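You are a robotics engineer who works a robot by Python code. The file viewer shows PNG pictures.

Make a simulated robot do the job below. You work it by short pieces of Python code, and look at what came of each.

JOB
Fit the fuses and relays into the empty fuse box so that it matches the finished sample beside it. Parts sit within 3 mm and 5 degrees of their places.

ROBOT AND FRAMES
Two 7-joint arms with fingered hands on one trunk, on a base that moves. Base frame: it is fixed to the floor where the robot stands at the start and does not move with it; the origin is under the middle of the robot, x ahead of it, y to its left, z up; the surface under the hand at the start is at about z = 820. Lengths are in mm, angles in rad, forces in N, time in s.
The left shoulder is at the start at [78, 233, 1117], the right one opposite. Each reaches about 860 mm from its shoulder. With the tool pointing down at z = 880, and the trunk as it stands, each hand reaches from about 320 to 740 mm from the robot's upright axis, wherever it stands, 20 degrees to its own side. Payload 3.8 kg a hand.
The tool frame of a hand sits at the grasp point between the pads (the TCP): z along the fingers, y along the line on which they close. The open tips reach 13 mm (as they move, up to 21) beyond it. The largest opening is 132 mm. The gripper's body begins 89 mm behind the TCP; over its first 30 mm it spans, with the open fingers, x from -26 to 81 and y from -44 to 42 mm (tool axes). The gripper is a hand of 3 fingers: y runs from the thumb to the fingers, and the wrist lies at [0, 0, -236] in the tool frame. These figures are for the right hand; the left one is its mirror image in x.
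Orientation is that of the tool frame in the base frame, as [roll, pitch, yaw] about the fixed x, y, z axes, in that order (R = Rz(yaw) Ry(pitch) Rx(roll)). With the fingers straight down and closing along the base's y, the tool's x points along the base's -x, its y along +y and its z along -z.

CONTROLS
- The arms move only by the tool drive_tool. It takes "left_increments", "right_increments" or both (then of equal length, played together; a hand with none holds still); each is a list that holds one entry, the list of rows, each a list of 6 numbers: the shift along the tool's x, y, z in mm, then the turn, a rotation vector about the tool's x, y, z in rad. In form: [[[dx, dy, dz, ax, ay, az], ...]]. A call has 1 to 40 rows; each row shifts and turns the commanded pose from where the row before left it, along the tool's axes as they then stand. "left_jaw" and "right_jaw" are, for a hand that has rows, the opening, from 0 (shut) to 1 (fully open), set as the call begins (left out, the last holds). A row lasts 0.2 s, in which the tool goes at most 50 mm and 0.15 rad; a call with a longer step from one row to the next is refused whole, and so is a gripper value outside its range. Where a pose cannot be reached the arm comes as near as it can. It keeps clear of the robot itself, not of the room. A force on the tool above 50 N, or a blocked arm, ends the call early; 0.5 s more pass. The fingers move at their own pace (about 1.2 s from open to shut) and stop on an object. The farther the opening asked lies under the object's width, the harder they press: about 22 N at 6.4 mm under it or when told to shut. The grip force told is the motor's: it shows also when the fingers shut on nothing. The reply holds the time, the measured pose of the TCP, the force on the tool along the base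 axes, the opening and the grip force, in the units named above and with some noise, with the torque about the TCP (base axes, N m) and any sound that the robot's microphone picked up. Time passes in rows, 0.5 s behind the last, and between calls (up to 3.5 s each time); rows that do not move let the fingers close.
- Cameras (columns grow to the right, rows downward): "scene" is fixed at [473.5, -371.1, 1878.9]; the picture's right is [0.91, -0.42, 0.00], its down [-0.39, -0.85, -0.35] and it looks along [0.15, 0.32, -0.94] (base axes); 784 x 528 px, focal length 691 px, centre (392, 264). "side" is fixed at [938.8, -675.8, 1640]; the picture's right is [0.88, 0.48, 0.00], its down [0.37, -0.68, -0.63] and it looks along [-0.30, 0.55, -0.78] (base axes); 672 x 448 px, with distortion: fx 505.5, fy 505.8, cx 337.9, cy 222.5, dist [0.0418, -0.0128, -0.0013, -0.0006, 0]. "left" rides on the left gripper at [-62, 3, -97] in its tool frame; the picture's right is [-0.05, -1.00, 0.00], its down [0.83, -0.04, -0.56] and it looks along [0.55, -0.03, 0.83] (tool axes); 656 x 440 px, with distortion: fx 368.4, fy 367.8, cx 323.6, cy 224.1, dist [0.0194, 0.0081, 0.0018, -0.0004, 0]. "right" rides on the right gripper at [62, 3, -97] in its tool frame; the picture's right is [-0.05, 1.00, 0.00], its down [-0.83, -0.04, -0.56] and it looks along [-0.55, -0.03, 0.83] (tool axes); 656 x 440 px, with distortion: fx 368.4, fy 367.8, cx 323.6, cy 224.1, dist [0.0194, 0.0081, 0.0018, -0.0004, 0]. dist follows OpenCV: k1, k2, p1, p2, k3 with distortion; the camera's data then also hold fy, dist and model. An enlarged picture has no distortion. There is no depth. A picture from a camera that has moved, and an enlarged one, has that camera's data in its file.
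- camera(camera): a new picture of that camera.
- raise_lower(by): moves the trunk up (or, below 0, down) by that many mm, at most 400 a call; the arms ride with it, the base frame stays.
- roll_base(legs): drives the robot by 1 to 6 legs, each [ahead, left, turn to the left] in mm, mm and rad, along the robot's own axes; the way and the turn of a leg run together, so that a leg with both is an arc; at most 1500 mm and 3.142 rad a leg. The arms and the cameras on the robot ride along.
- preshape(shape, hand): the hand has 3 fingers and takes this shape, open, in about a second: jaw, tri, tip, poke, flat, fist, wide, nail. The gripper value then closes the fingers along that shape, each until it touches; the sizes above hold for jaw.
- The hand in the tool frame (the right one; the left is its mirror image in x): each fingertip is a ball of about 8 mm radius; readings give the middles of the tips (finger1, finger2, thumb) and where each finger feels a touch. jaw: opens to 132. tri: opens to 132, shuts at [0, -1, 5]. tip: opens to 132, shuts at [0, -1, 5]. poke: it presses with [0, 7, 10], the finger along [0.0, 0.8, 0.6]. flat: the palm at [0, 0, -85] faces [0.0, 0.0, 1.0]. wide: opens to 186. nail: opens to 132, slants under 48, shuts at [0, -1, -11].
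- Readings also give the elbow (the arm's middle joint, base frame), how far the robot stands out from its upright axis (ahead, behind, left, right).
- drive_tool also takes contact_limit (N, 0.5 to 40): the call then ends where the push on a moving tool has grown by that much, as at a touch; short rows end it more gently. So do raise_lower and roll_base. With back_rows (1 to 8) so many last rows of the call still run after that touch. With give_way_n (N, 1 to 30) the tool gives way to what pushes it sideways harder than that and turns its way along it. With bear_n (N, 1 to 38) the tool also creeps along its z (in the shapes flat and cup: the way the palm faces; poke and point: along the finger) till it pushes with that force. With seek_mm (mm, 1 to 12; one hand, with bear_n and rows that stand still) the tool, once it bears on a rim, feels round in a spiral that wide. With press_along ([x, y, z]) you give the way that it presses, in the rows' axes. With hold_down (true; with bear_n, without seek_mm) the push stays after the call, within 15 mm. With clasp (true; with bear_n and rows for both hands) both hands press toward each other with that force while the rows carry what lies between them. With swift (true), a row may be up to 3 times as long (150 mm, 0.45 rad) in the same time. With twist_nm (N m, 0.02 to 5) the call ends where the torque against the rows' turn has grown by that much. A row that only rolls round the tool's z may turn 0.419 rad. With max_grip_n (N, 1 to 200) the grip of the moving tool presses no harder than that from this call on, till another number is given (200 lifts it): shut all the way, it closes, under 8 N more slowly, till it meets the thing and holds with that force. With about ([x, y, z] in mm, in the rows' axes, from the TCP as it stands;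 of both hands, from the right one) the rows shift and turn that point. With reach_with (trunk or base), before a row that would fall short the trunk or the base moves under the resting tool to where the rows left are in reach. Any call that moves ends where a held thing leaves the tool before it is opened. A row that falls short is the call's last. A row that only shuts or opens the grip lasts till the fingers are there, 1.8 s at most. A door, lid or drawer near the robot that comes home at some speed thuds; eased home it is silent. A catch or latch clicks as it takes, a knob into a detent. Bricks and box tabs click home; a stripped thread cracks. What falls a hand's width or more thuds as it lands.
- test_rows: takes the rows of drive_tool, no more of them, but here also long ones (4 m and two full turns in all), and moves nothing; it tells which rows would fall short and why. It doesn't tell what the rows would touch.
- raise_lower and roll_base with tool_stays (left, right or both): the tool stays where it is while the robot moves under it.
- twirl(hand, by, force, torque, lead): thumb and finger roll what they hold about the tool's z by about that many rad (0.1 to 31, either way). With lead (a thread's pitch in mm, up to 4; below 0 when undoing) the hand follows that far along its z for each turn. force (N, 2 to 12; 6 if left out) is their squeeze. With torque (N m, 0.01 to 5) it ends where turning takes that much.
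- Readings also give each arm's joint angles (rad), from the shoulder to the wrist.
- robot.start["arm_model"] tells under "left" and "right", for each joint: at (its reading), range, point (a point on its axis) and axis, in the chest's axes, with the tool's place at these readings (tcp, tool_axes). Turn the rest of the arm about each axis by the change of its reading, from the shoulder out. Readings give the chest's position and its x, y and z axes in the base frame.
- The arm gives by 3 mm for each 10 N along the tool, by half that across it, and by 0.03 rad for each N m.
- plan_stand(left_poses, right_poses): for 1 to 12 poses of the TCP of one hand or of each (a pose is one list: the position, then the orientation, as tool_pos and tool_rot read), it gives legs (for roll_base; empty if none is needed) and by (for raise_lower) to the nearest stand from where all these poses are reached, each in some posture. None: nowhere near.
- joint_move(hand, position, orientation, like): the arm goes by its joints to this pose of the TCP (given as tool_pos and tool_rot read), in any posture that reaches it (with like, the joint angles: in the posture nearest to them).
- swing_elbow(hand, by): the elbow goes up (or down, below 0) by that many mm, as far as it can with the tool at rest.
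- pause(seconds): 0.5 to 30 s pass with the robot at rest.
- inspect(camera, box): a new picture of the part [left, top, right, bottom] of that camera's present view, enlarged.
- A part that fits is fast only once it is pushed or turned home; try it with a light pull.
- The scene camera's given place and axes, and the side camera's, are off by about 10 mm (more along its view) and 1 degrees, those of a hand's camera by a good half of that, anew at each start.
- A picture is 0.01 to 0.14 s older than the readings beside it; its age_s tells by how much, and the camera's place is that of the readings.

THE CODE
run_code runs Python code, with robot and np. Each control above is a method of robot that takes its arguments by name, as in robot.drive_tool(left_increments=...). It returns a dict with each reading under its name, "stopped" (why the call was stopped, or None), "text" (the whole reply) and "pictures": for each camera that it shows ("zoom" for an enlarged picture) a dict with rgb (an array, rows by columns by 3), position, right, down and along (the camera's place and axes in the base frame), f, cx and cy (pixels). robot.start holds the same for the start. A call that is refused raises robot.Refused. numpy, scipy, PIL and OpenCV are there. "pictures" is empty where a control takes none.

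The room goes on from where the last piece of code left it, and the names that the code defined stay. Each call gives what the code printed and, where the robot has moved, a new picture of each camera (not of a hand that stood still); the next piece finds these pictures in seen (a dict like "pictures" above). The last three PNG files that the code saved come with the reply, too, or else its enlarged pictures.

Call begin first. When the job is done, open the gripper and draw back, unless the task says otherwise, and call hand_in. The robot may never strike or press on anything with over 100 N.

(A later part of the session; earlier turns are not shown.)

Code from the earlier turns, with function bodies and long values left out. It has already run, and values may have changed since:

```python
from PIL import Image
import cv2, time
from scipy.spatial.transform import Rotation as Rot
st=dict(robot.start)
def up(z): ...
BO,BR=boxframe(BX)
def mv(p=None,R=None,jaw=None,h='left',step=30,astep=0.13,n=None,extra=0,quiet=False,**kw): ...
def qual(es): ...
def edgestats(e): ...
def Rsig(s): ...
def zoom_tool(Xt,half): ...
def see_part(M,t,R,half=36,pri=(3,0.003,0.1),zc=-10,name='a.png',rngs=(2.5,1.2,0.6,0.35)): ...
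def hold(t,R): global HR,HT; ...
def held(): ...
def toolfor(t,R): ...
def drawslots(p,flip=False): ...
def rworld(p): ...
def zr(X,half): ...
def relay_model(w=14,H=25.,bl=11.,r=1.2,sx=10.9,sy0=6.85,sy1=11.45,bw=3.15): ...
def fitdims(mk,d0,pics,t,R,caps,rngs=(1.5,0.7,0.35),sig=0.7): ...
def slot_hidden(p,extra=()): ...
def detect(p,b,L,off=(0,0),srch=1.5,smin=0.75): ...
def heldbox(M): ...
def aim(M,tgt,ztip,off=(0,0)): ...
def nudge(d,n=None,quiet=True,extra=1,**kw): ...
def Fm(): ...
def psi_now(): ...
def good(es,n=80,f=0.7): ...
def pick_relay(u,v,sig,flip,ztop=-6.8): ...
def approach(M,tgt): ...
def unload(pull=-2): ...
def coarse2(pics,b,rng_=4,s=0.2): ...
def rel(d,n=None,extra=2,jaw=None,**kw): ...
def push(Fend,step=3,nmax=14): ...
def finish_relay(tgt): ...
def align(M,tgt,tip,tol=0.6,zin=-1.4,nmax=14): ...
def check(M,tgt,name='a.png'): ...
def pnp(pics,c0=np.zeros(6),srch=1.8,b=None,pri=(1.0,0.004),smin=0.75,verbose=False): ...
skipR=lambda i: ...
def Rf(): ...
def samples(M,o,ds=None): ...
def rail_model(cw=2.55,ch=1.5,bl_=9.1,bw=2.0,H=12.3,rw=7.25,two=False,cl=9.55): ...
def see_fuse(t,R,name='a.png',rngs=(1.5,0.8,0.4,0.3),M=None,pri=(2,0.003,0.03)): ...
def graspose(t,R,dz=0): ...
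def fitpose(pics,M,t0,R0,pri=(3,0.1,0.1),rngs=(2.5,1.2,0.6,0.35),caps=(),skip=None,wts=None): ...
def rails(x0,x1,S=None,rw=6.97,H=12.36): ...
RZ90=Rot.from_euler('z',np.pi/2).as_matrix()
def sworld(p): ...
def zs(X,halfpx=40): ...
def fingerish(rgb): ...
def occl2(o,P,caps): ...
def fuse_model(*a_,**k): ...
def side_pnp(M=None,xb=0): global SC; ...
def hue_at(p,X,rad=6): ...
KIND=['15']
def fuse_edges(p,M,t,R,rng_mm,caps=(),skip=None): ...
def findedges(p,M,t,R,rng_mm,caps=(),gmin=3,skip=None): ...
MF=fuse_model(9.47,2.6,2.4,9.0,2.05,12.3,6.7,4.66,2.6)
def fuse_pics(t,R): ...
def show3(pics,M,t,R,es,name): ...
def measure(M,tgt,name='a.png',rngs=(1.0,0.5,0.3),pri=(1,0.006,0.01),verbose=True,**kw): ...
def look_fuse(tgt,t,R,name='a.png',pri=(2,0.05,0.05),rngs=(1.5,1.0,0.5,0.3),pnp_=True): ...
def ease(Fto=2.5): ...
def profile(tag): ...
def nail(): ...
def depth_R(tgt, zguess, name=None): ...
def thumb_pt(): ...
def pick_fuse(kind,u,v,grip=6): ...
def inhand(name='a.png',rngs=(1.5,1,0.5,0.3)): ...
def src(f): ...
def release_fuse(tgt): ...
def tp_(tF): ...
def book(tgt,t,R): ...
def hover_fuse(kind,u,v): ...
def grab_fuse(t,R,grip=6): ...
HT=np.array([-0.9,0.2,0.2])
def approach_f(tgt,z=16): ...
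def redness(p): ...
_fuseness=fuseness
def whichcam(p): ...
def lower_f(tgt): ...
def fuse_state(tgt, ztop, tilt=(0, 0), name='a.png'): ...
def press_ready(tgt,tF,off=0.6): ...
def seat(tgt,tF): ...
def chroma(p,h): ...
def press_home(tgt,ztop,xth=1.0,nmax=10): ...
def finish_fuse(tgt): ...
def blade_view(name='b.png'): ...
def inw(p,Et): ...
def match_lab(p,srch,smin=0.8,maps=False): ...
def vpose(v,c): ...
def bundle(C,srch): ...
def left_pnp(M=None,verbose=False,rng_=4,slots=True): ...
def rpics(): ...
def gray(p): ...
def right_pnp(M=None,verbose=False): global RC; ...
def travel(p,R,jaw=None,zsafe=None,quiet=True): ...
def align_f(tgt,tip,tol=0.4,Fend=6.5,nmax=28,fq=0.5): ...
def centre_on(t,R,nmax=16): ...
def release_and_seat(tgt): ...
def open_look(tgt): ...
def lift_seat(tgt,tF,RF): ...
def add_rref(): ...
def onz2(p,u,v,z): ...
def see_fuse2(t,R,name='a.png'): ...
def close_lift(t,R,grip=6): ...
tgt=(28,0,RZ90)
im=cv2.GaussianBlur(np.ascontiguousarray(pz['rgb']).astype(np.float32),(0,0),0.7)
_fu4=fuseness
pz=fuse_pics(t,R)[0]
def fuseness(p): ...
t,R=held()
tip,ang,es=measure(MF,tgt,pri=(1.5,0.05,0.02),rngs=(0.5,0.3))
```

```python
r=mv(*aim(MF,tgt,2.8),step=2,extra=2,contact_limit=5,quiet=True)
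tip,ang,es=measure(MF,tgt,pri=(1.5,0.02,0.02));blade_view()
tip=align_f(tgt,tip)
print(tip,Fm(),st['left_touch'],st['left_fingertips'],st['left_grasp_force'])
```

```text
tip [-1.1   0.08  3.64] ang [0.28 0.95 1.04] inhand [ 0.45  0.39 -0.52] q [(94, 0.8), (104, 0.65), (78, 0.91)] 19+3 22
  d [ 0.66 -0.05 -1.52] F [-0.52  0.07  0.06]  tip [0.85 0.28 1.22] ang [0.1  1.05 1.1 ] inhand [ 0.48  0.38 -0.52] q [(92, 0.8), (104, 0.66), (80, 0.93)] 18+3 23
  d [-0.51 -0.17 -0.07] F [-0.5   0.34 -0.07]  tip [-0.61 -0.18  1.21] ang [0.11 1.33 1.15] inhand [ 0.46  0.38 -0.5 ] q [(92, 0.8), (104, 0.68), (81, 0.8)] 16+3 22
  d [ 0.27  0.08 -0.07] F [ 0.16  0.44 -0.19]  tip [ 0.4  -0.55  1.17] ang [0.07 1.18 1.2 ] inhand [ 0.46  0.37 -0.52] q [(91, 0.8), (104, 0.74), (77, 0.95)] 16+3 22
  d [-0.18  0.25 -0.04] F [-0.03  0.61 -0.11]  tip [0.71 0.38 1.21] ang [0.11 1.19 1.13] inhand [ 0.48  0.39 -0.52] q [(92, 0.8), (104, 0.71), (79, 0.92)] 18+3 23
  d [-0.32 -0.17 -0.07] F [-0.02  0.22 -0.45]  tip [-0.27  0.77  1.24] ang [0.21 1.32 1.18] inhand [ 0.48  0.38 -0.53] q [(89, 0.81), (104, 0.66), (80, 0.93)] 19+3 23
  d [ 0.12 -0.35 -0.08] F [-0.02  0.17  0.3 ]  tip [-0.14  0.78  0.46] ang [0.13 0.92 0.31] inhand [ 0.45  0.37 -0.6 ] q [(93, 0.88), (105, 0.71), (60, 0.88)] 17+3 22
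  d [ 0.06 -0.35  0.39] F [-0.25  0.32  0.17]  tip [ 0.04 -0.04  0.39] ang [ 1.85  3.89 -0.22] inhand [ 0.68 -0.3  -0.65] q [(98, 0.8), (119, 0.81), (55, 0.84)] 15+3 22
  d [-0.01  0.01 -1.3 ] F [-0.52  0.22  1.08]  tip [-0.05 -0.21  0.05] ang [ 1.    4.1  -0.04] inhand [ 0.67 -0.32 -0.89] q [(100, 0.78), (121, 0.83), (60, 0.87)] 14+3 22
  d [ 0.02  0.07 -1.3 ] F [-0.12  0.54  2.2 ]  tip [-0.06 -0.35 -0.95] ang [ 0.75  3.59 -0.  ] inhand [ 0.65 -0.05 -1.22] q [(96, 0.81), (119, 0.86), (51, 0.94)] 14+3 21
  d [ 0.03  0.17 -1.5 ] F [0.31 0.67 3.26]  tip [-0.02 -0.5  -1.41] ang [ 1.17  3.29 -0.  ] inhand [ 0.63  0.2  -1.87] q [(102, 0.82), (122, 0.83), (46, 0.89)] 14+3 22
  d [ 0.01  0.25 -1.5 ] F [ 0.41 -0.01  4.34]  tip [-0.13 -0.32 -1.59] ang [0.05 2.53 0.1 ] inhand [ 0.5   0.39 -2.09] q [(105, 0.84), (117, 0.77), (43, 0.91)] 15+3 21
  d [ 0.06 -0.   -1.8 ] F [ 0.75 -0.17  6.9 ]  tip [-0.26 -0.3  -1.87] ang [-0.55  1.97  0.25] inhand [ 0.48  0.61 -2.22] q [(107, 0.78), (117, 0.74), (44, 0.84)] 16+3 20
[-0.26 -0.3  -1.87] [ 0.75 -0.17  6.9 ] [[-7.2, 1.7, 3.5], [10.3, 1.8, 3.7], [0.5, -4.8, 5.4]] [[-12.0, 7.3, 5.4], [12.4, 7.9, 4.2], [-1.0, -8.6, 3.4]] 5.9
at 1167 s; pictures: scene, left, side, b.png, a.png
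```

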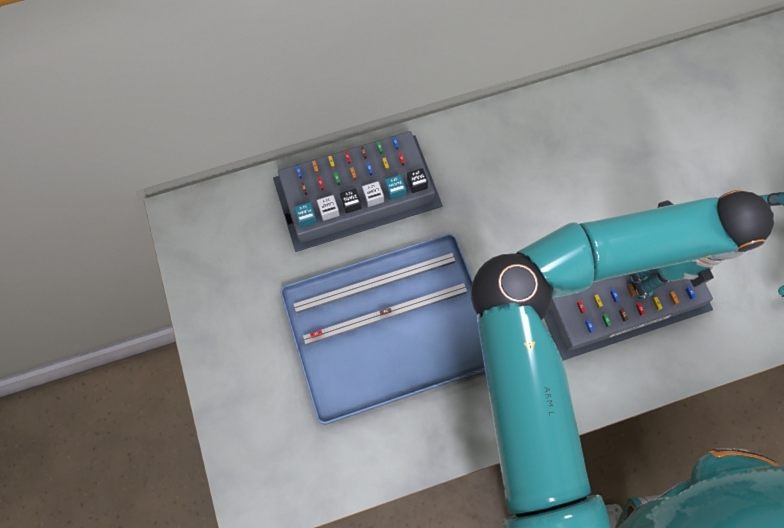

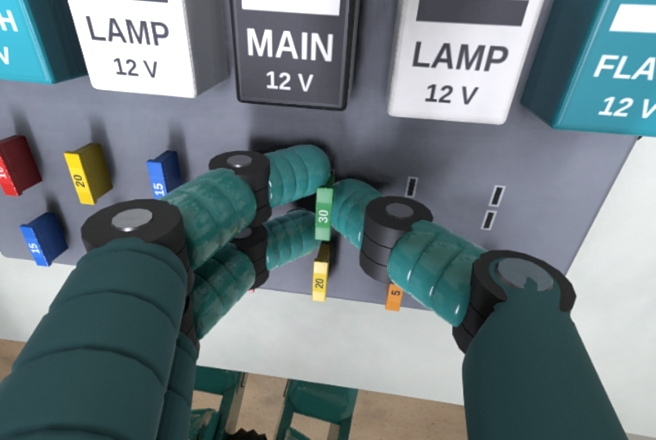

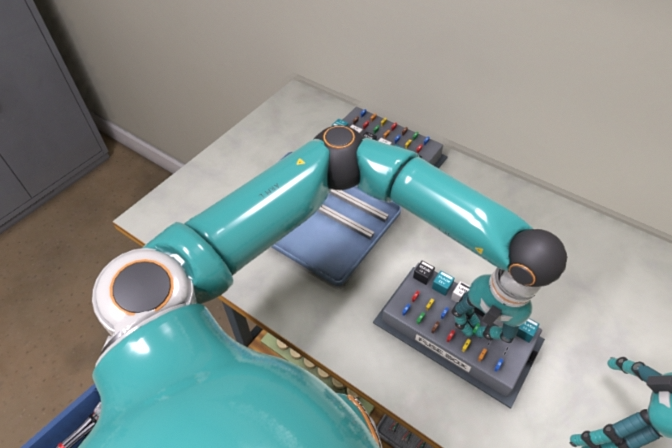

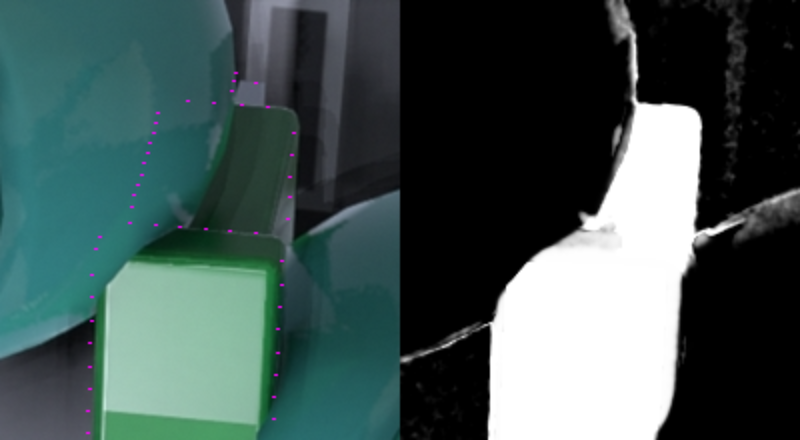

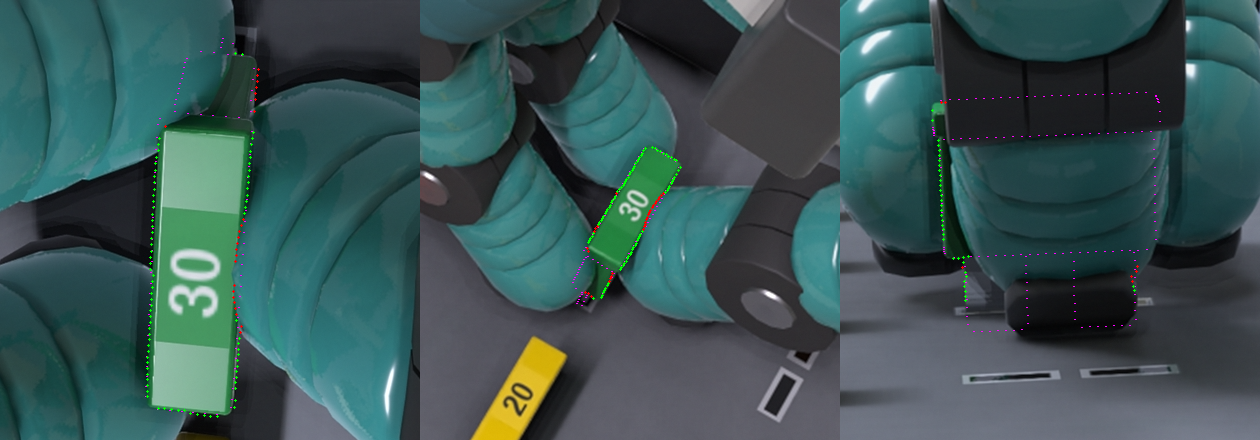

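```python
tF,RF,tip,ang,es=open_look(tgt)
assert tip[2]<-1.5 and abs(ang[1])<4.5 and abs(ang[0])<6
t,R=lift_seat(tgt,tF,RF)
```

```text
ease [[0.2, 0.0, 3.3], [0.2, 0.5, 1.0]]
  open 7.3 [[-12.1, 10.0, 4.8], [12.2, 10.9, 5.3], [0.8, -11.9, 4.4]] [None, None, [5.1, -13.9, 14.3]] [-0.01 -0.27  0.8 ]
  look tip [ 0.21  0.25 -1.71] top [ 0.39 -0.15 17.29] ang [1.21 0.52 0.24] [(135, 0.93), (138, 0.81), (44, 0.82)]
  up [0.07 0.51 0.2 ] None
  look tip [ 0.23  0.2  -1.88] top [ 0.3  -0.1  17.12] ang [0.9  0.23 0.32] [(134, 0.98), (138, 0.93), (144, 0.74)]
  thumb err [ 0.38 -0.68  0.88] [-0.2, -2.6, 2.8] [ 0.14 -0.12 -0.05]
  touch [ 0.76 -0.45  1.74] [-0.14  0.1  -0.08]
  touch [1.1  0.5  0.69] [-0.24 -0.2   0.29]
  touch [1.13 0.51 0.06] [0.39 0.44 1.13]
  d 0.53 -1.8 F [0.43 0.6  3.36] th [ 1.45 -0.25 17.31] top 16.96 78 
  d 0.52 -1.8 F [0.68 1.28 6.74] th [ 2.44 -0.42 15.91] top 15.84 80 
  d -0.42 -1.8 F [0.25 0.26 8.43] th [ 2.28 -0.25 14.72] top 15.1 77 
  d -0.33 -1.8 F [ 0.12 -0.27  6.83] th [ 1.9  -0.21 11.8 ] top 12.01 34 snap
  d -0.42 -1.8 F [ 0.26 -2.1   8.05] th [ 1.99 -0.01 11.48] top 11.69 31 
  d -0.47 -1.8 F [ 1.03 -0.14 10.11] th [ 2.41 -0.22 12.98] top 11.61 31 
  snapped True
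  look tip [ 0.32  0.43 -7.05] top [-0.13  0.05 11.94] ang [ 1.14 -1.35  0.29] [(119, 1.0), (120, 1.0), (89, 0.6)]
at 1188 s; pictures: scene, left, side, b.png, a.png
```

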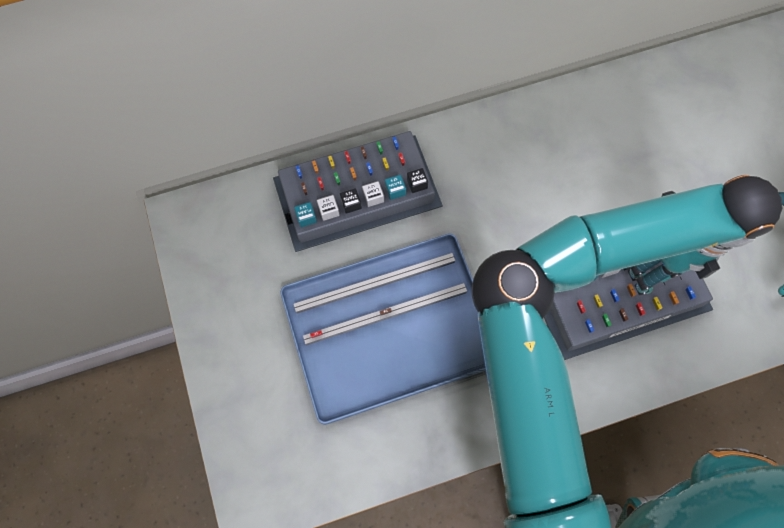

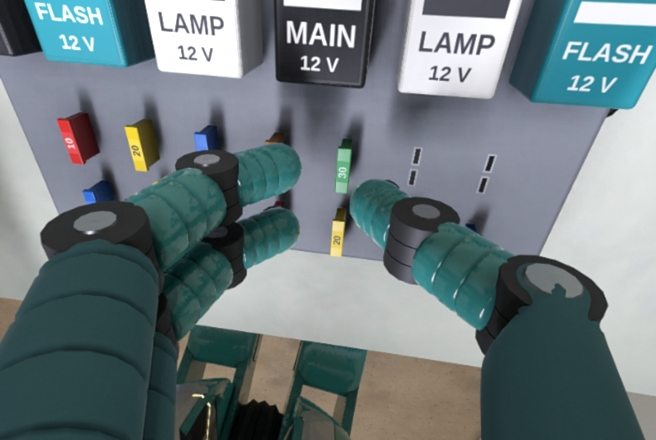

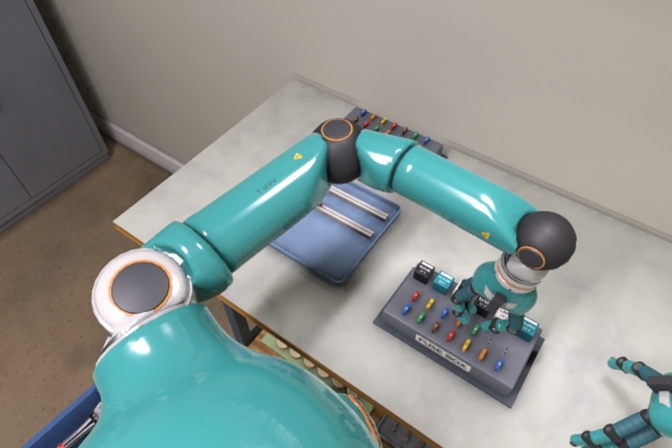

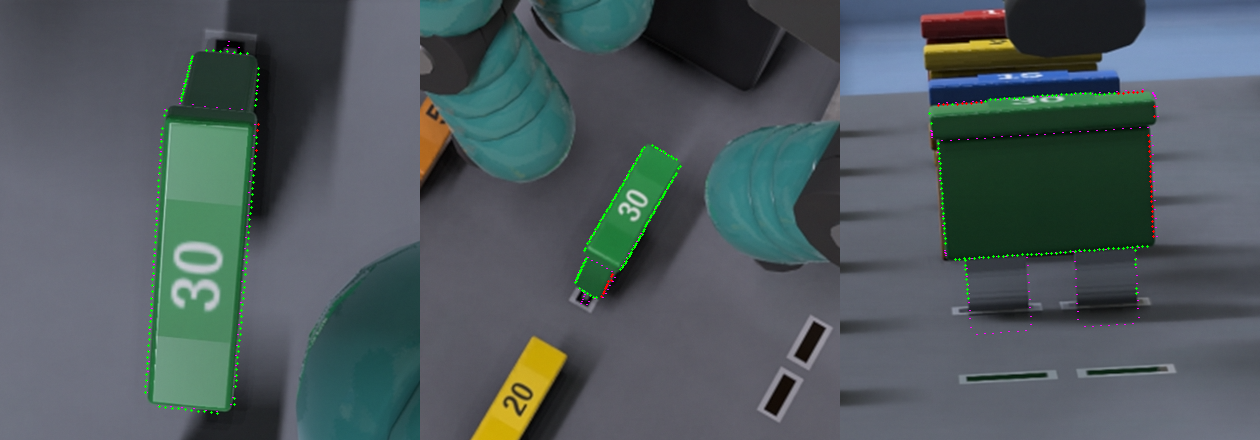

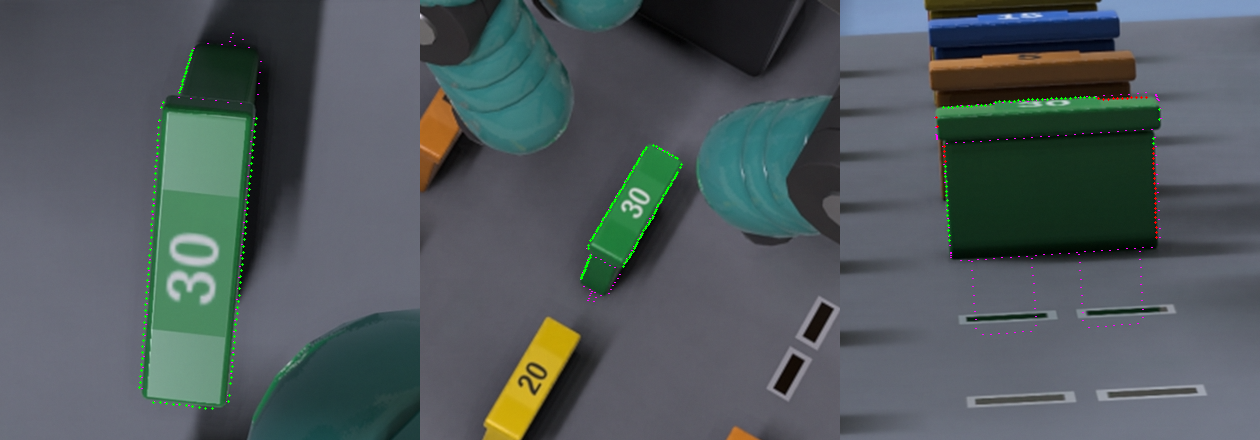

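```python
book(tgt,t,R)
GC=np.array([0.42,0.5,3.7])
t,R=hover_fuse('10',457,-24.5)
grab_fuse(t,R)
```

```text
booked 30 (28, 0) 12
  hover [456.27 -26.02 847.28] [(218, 0.95)]
  hue [331.88   0.16   0.67] [344.53   0.27   0.65]
  fuse uvz [455.38 -26.03 848.45] yaw 180.42 rail True 848.44 [(96, 0.98)] [(143, 0.7)]
     dt [-0.89  0.    1.83]
  fuse uvz [456.04 -26.81 848.82] yaw 180.37 rail True 848.83 [(88, 0.98)] [(145, 0.7)]
     dt [ 0.25  0.78 -0.  ]
  left to go [ 0.25  0.78 -0.  ] F [ 0.2  -0.07  0.  ]
  pre [0.66 1.57 1.73]
  grip 1.8 6.0 [[-12.7, 8.2, 5.3], [11.8, 9.3, 5.0], [0.7, -7.9, 3.9]] [[-9.0, 2.3, 3.1], [10.6, 3.4, 3.1], [0.1, -1.3, 3.2]] [-0.2  -0.19 -0.09]
  inhand [1.68 1.15 0.87] [ 1.73 -0.48  3.02] [(83, 0.89)] 0.7 4.0
  inhand [1.7  1.08 0.85] [ 4.2  -0.57  2.88] [(77, 0.81)] 0.7 3.8
  held 3.8 [[-12.7, 8.2, 5.3], [11.8, 9.3, 5.0], [-0.1, -9.2, 3.7]]
at 1202 s; pictures: scene, left, side, c.png, b.png, a.png
```

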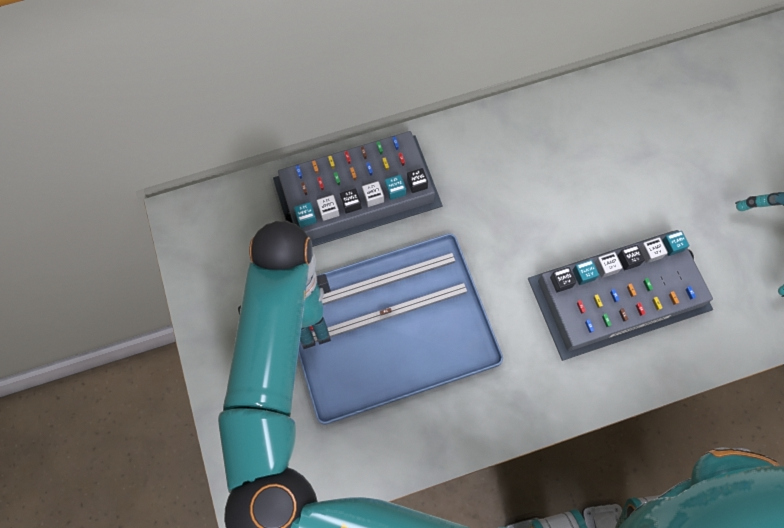

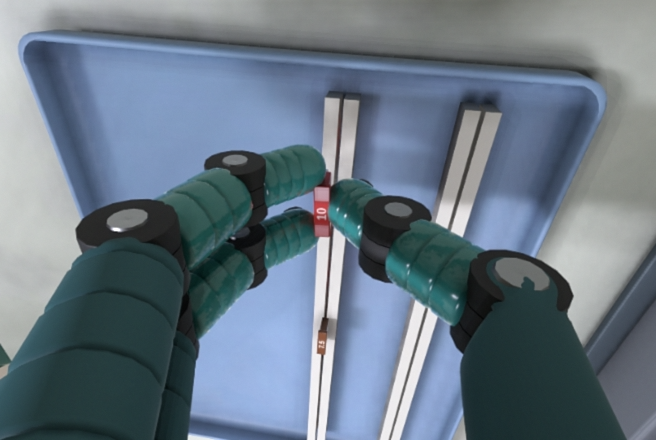

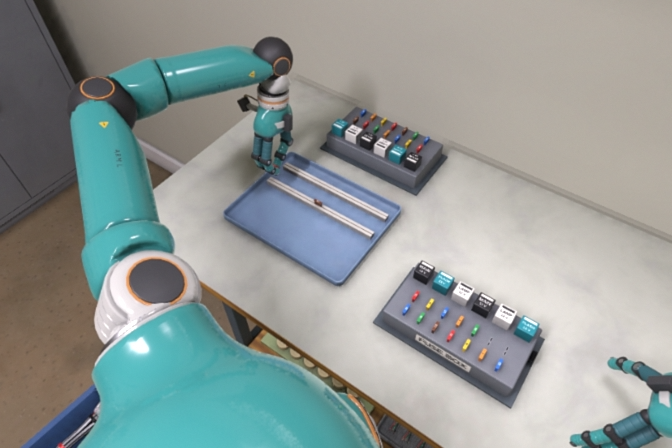

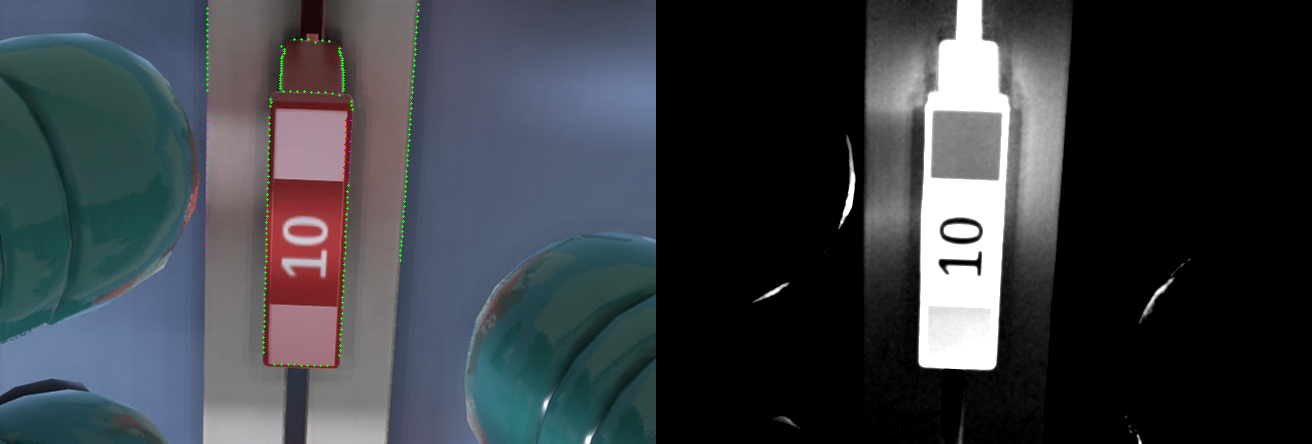

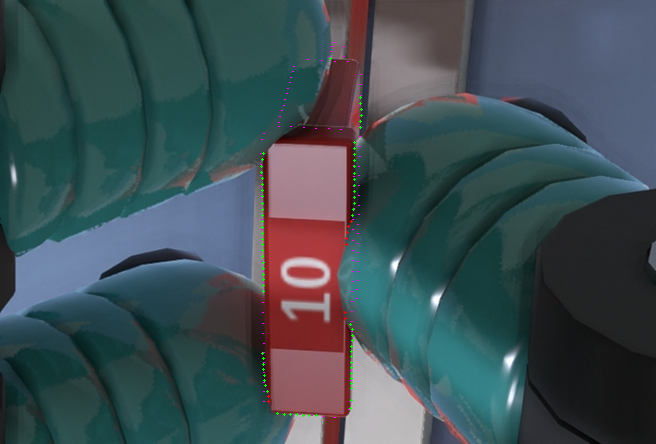

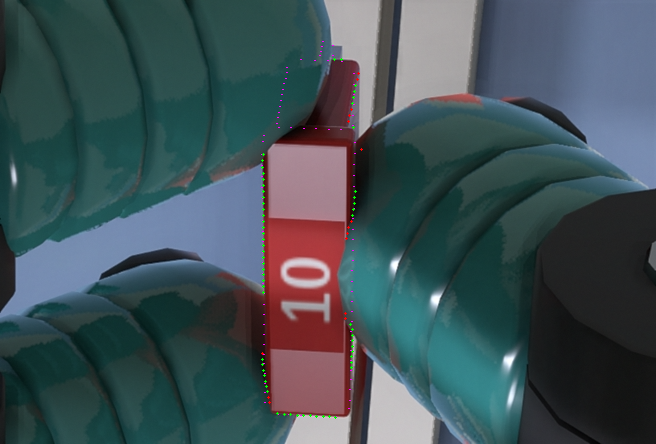

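```python
tgt=(56,0,RZ90)
HT=HT-np.array([0.55,0,0.85])
tip,ang,es=approach_f(tgt);good(es,60,0.7)
tip,ang,es=lower_f(tgt);blade_view()
```

```text
('16+3', 0.016)
  tip [ 1.   -0.59 16.92] ang [-1.31 -0.84  0.77] inhand [ 0.99  0.99 -0.27] q [(90, 0.84), (113, 0.78), (87, 0.93)] 16+3 17
0.7 4.2 [[-12.7, 8.2, 5.3], [11.8, 9.3, 5.0], [-0.1, -9.2, 3.7]]
  tip [-0.47  1.49  8.57] ang [ 0.06 -0.14  0.1 ] inhand [ 0.96  0.99 -0.3 ] q [(86, 0.88), (112, 0.71), (84, 0.94)] 15+1 15
  tip [-0.09 -0.65  3.84] ang [ 0.06 -0.66 -0.07] inhand [ 0.96  0.99 -0.36] q [(70, 0.96), (111, 0.68), (79, 0.94)] 15+1 17
at 1210 s; pictures: scene, left, side, a.png, b.png
```

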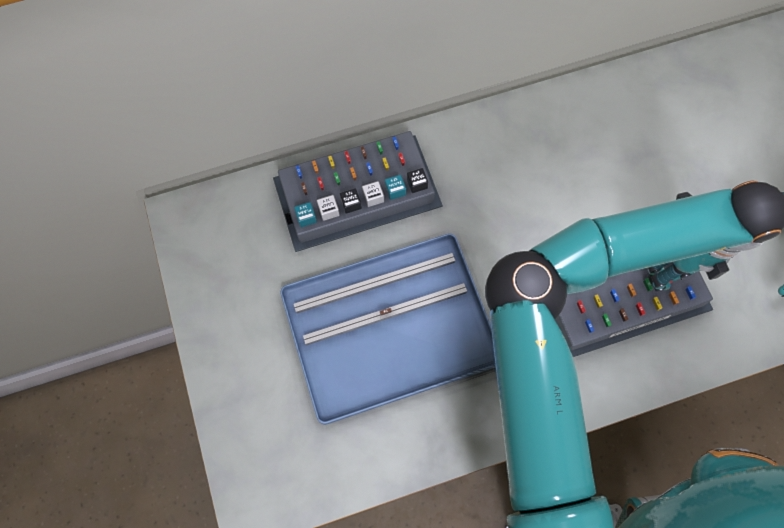

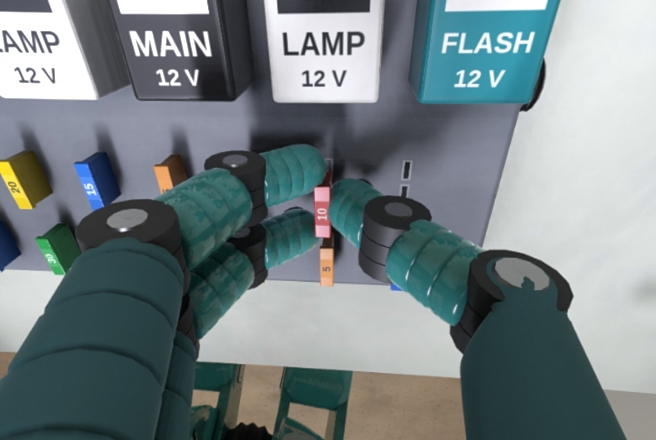

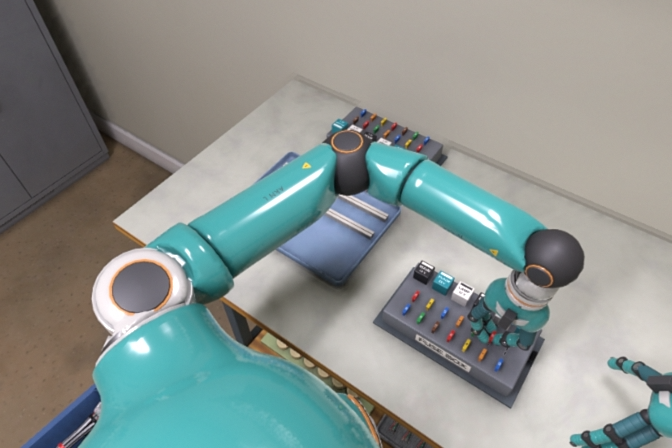

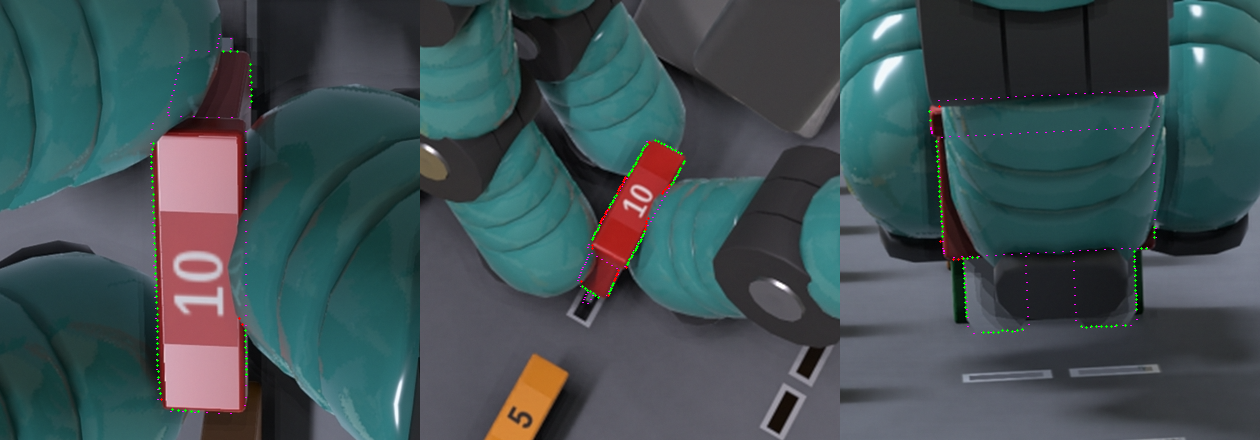

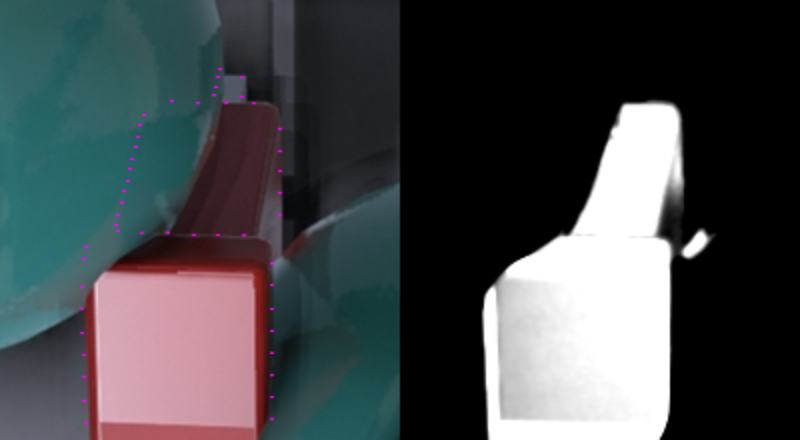

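```python
tip=align_f(tgt,tip)
print(tip,Fm(),st['left_touch'],st['left_fingertips'],st['left_grasp_force'])
```

```text
d [ 0.06  0.39 -1.64] F [ 0.01  0.06 -0.04]  tip [ 0.9  -0.79  2.37] ang [ 0.05 -0.97 -0.06] inhand [ 0.96  0.98 -0.36] q [(73, 0.96), (112, 0.65), (76, 0.92)] 15+1 16
  d [-0.54  0.47 -0.76] F [ 0.35 -0.06 -0.19]  tip [-0.53 -1.4   1.45] ang [ 0.32 -0.19 -1.67] inhand [ 0.97  0.92 -0.44] q [(91, 0.9), (111, 0.69), (80, 0.94)] 15+1 17
  d [ 0.24  0.63 -0.21] F [ 0.23 -0.29 -0.19]  tip [-0.3  -0.42  1.4 ] ang [ 0.3  -0.09 -1.67] inhand [ 0.98  0.92 -0.41] q [(93, 0.87), (111, 0.72), (79, 0.96)] 15+1 15
  d [ 0.1   0.15 -2.2 ] F [ 0.32 -0.51  1.69]  tip [-0.95 -0.44 -0.37] ang [-0.46 -0.53 -0.16] inhand [ 1.01  1.05 -0.8 ] q [(92, 0.88), (119, 0.68), (56, 0.8)] 14+1 14
  d [0.66 0.31 0.76] F [-0.27 -0.3   0.88]  tip [-0.05 -0.41 -0.31] ang [-1.45 -0.03 -0.17] inhand [ 1.11  0.95 -0.83] q [(94, 0.9), (117, 0.76), (55, 0.84)] 14+1 12
  d [ 0.03  0.2  -1.5 ] F [-0.06  0.13  1.63]  tip [-0.03 -0.41 -0.42] ang [-1.5   0.35 -0.16] inhand [ 1.08  0.93 -1.06] q [(100, 0.89), (117, 0.76), (55, 0.91)] 14+1 13
  d [ 0.01  0.21 -1.5 ] F [-0.9   0.14  2.85]  tip [ 0.05 -0.42 -1.19] ang [-2.5   2.75  0.17] inhand [ 1.38  1.1  -2.05] q [(100, 0.88), (122, 0.85), (46, 0.83)] 14+1 14
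  d [-0.03  0.21 -1.5 ] F [ 0.21 -0.36  3.77]  tip [-0.49 -0.45 -1.45] ang [-2.92  0.13  0.2 ] inhand [ 1.41  1.5  -2.3 ] q [(108, 0.8), (120, 0.82), (47, 0.94)] 14+1 13
  d [ 0.25  0.22 -1.5 ] F [-0.29 -0.21  5.32]  tip [-0.08 -0.51 -1.82] ang [-2.8  -0.03  0.23] inhand [ 1.46  1.58 -2.76] q [(109, 0.81), (121, 0.83), (44, 0.95)] 13+1 12
  d [-0.04 -0.03 -1.8 ] F [-0.33 -0.22  7.92]  tip [-0.02 -0.43 -2.05] ang [-2.5   0.48  0.22] inhand [ 1.5   1.85 -2.97] q [(108, 0.78), (120, 0.82), (44, 0.86)] 13+1 12
[-0.02 -0.43 -2.05] [-0.33 -0.22  7.92] [[-6.3, 4.1, 3.7], [11.1, 1.9, 3.9], [1.5, -4.5, 7.4]] [[-12.4, 7.0, 4.8], [12.7, 9.2, 4.2], [0.4, -7.9, 2.7]] 5.7
at 1219 s; pictures: scene, left, side, a.png
```

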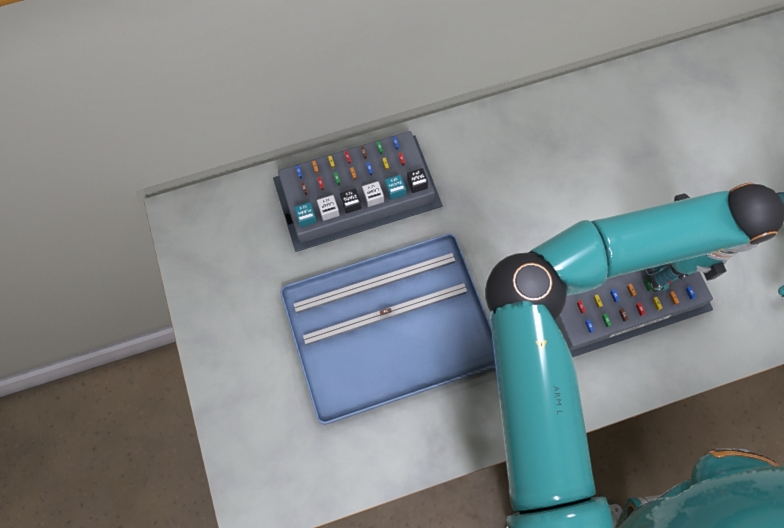

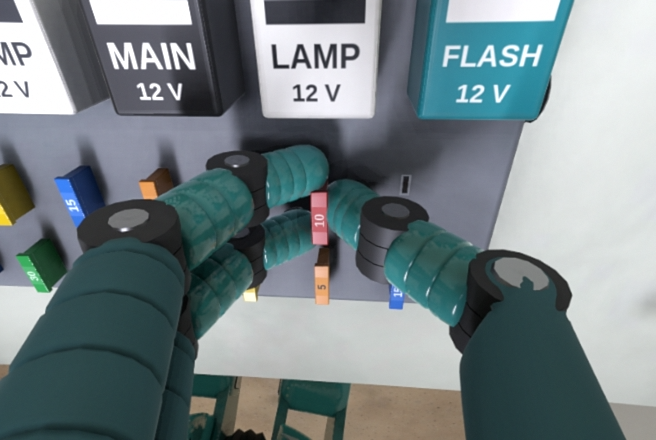

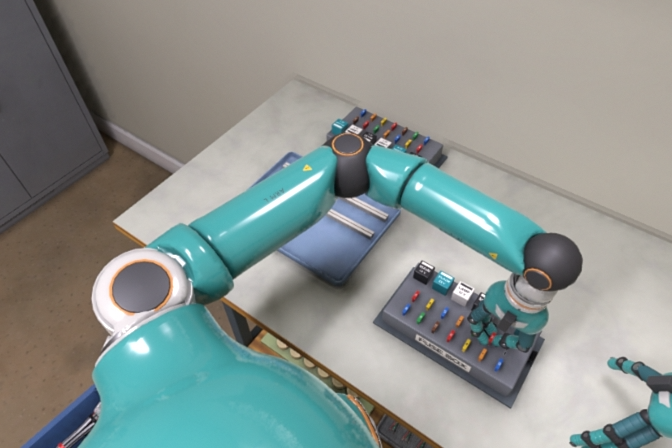

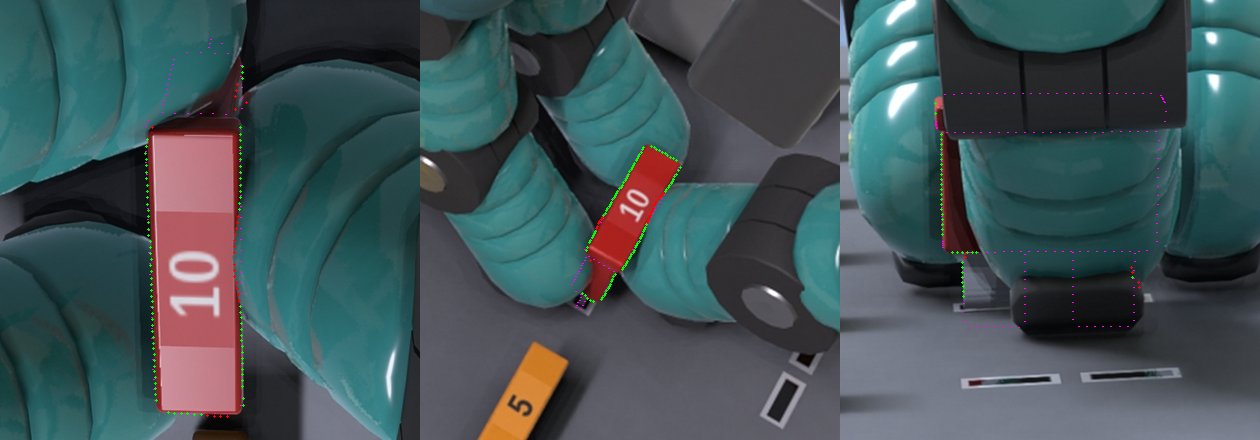

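```python
tF,RF,tip,ang,es=open_look(tgt)
assert tip[2]<-1.5 and abs(ang[1])<4.5 and abs(ang[0])<6.5
t,R=lift_seat(tgt,tF,RF)
```

```text
ease [[-1.0, -0.3, 6.7], [-0.6, -0.1, 2.0]]
  open 7.9 [[-12.2, 11.4, 5.0], [12.2, 12.5, 5.6], [-0.6, -11.7, 4.2]] [None, None, [3.8, -13.3, 13.6]] [-1.12  0.15  2.76]
  look tip [ 0.12  0.22 -1.98] top [ 0.26  0.37 17.02] ang [-0.45  0.43 -0.25] [(137, 0.91), (139, 0.64), (37, 0.81)]
  up [-0.35  0.13 -0.36] None
  look tip [ 0.18  0.22 -2.07] top [ 0.32  0.32 16.93] ang [-0.29  0.4  -0.24] [(134, 1.0), (139, 0.79), (147, 0.65)]
  thumb err [-0.85  0.79  1.05] [0.2, -3.4, 2.4] [-0.44  0.03 -0.07]
  thumb err [-1.19 -0.    0.76] [0.5, -1.7, 2.9] [0.22 0.05 0.08]
  thumb err [-0.28 -0.3  -0.26] [0.5, -1.7, 2.9] [-0.49  0.04 -0.12]
  touch [ 1.19 -0.49  1.8 ] [-0.03 -0.12 -0.29]
  touch [0.46 0.83 0.78] [0.33 0.33 0.24]
  touch [ 1.29 -0.03  0.01] [0.24 0.51 2.64]
  d 0.48 -1.8 F [0.44 0.49 6.05] th [ 1.58  1.66 16.97] top 16.73 81 
  d 0.09 -1.8 F [-0.53  0.58  6.47] th [ 0.17  0.21 16.19] top 16.47 80 
  d 0.87 -1.8 F [-0.31  0.41  7.98] th [ 0.77  0.16 15.16] top 15.43 76 
  d 0.54 -1.8 F [-0.09  1.35  7.3 ] th [ 1.08 -0.33 12.72] top 12.94 71 snap
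  d 0.07 -1.8 F [-1.24  1.11  9.71] th [ 2.11 -0.32 11.47] top 13.27 24 
  snapped True
  look tip [ 0.26 -0.11 -6.95] top [ 0.13 -0.25 12.05] ang [ 0.42 -0.37 -0.24] [(120, 1.0), (120, 0.78), (89, 0.61)]
at 1252 s; pictures: scene, left, side, b.png, a.png
```

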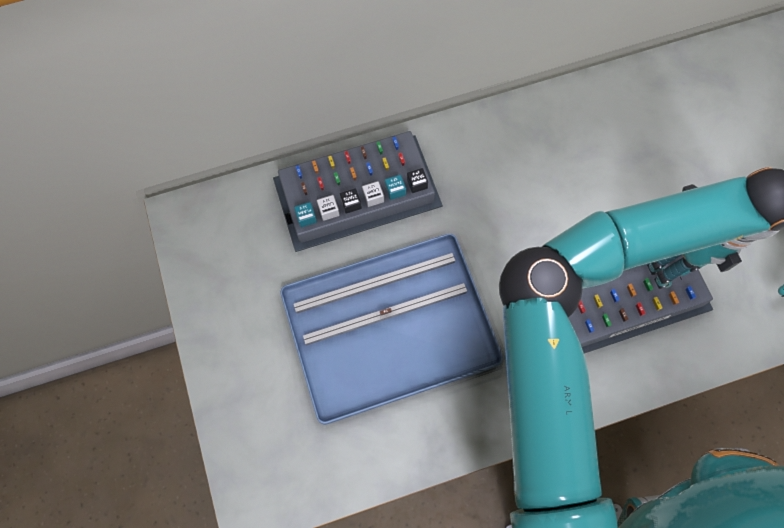

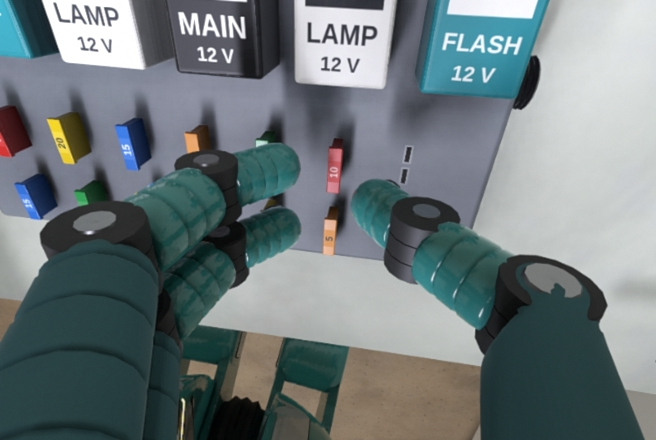

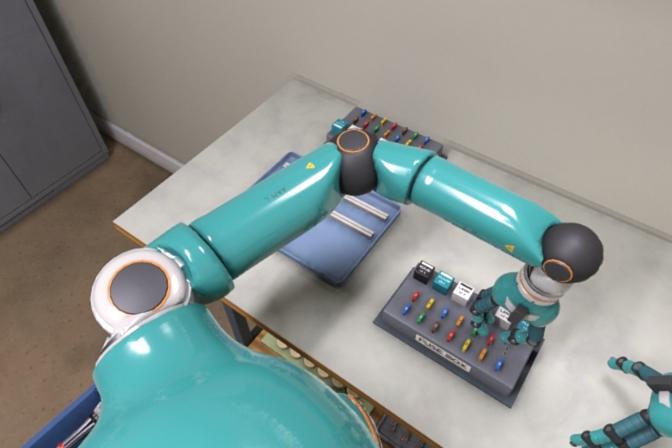

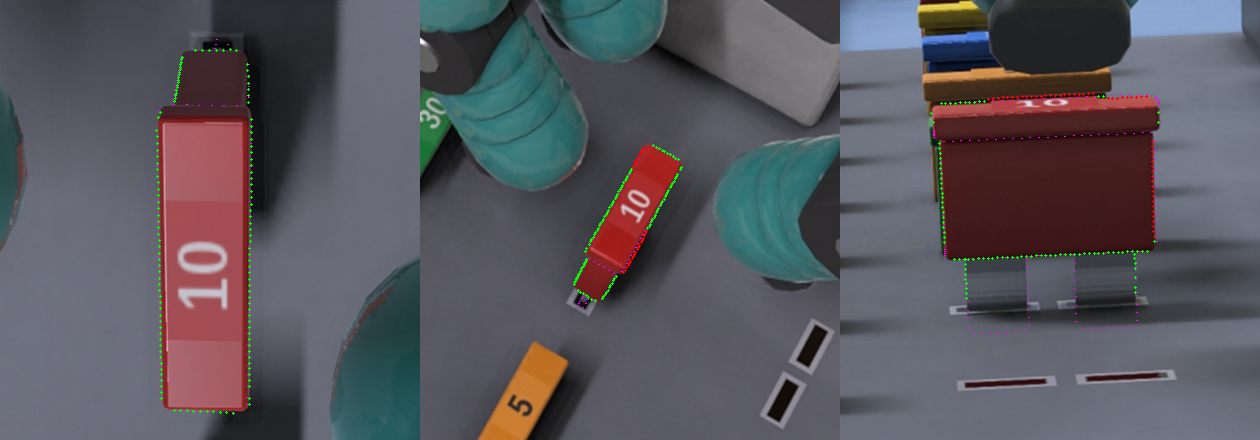

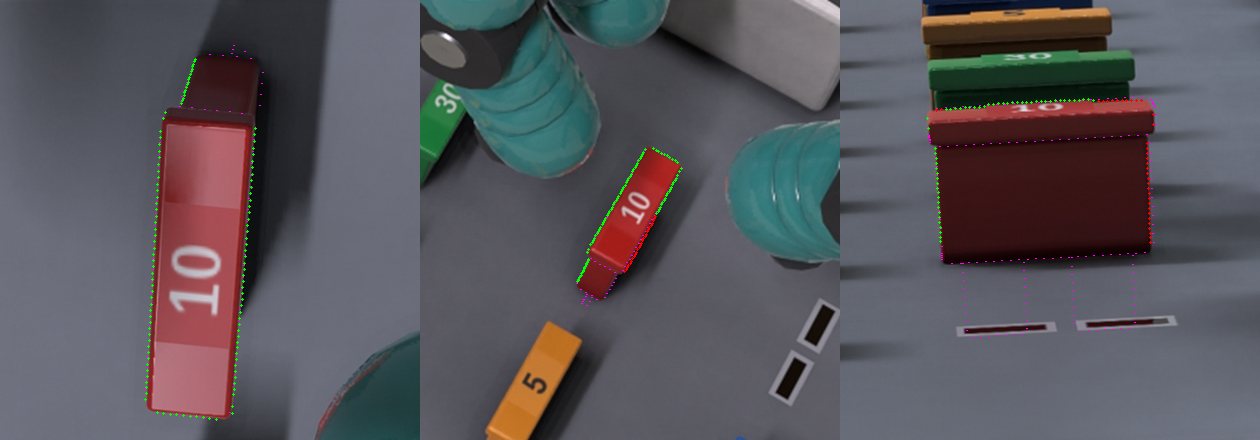

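```python
book(tgt,t,R)
GC=np.array([0.35,0.5,3.7])
t,R=hover_fuse('7.5',571,-24.5)
grab_fuse(t,R)
```

```text
booked 10 (56, 0) 13
  hover [568.84 -24.02 846.64] [(231, 1.0)]
  hue [279.84   0.07   0.51] [2.81 0.19 0.53]
  fuse uvz [569.77 -24.39 846.13] yaw 179.91 rail True 846.14 [(234, 1.0)] [(144, 0.87)]
     dt [0.94 0.37 3.51]
  fuse uvz [570.38 -24.27 846.09] yaw 179.81 rail True 846.09 [(229, 0.97)] [(145, 0.97)]
     dt [1.04 0.05 0.75]
  fuse uvz [569.84 -24.58 845.86] yaw 179.83 rail True 845.85 [(231, 0.99)] [(144, 0.93)]
     dt [0.06 0.34 0.66]
  fuse uvz [569.63 -25.6  845.77] yaw 179.83 rail True 845.76 [(233, 1.0)] [(144, 0.83)]
     dt [-0.18  1.22  0.48]
  fuse uvz [569.65 -25.34 845.42] yaw 179.83 rail True 845.43 [(230, 1.0)] [(144, 0.93)]
     dt [-0.08  0.44  0.62]
  fuse uvz [569.39 -25.79 845.13] yaw 179.84 rail True 845.13 [(231, 1.0)] [(144, 0.88)]
     dt [-0.3   0.71  0.65]
  fuse uvz [569.26 -26.07 845.87] yaw 179.83 rail True 845.87 [(229, 0.99)] [(144, 0.89)]
     dt [-0.3   0.69 -0.36]
  fuse uvz [569.41 -25.34 845.05] yaw 179.82 rail True 845.05 [(227, 0.96)] [(144, 0.98)]
     dt [-0.04 -0.33  0.61]
  fuse uvz [569.4  -25.26 844.75] yaw 179.82 rail True 844.75 [(227, 0.96)] [(144, 0.99)]
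     dt [-0.02 -0.27  0.66]
  fuse uvz [570.16 -25.41 846.03] yaw 179.8 rail True 846.04 [(226, 0.98)] [(145, 0.95)]
     dt [ 0.74 -0.01 -0.9 ]
  fuse uvz [570.08 -25.32 846.11] yaw 179.82 rail True 846.11 [(227, 0.98)] [(145, 0.97)]
     dt [ 0.36 -0.1  -0.6 ]
  fuse uvz [569.88 -26.28 845.27] yaw 179.84 rail True 845.27 [(232, 1.0)] [(144, 0.87)]
     dt [0.   0.91 0.49]
  left to go [0.   0.91 0.49] F [-0.08 -0.34  0.12]
  pre [0.34 1.63 2.23]
  grip 0.1 6.5 [[-11.5, 8.0, 4.9], [11.7, 7.8, 5.3], [-0.2, -8.0, 5.0]] [[-10.5, 3.4, 2.7], [10.8, 3.7, 8.2], [0.2, -1.9, 3.8]] [ 0.08 -0.58  0.79]
  inhand [0.25 0.82 1.31] [ 4.65 -0.71 -0.02] [(86, 0.85)] 0.1 6.0
  inhand [0.24 0.78 1.3 ] [ 5.02 -0.71 -0.11] [(91, 0.88)] 0.1 5.8
  held 5.8 [[-11.5, 8.0, 4.9], [12.2, 7.1, 5.3], [-0.2, -8.0, 5.0]]
at 1272 s; pictures: scene, left, side, c.png, b.png, a.png
```

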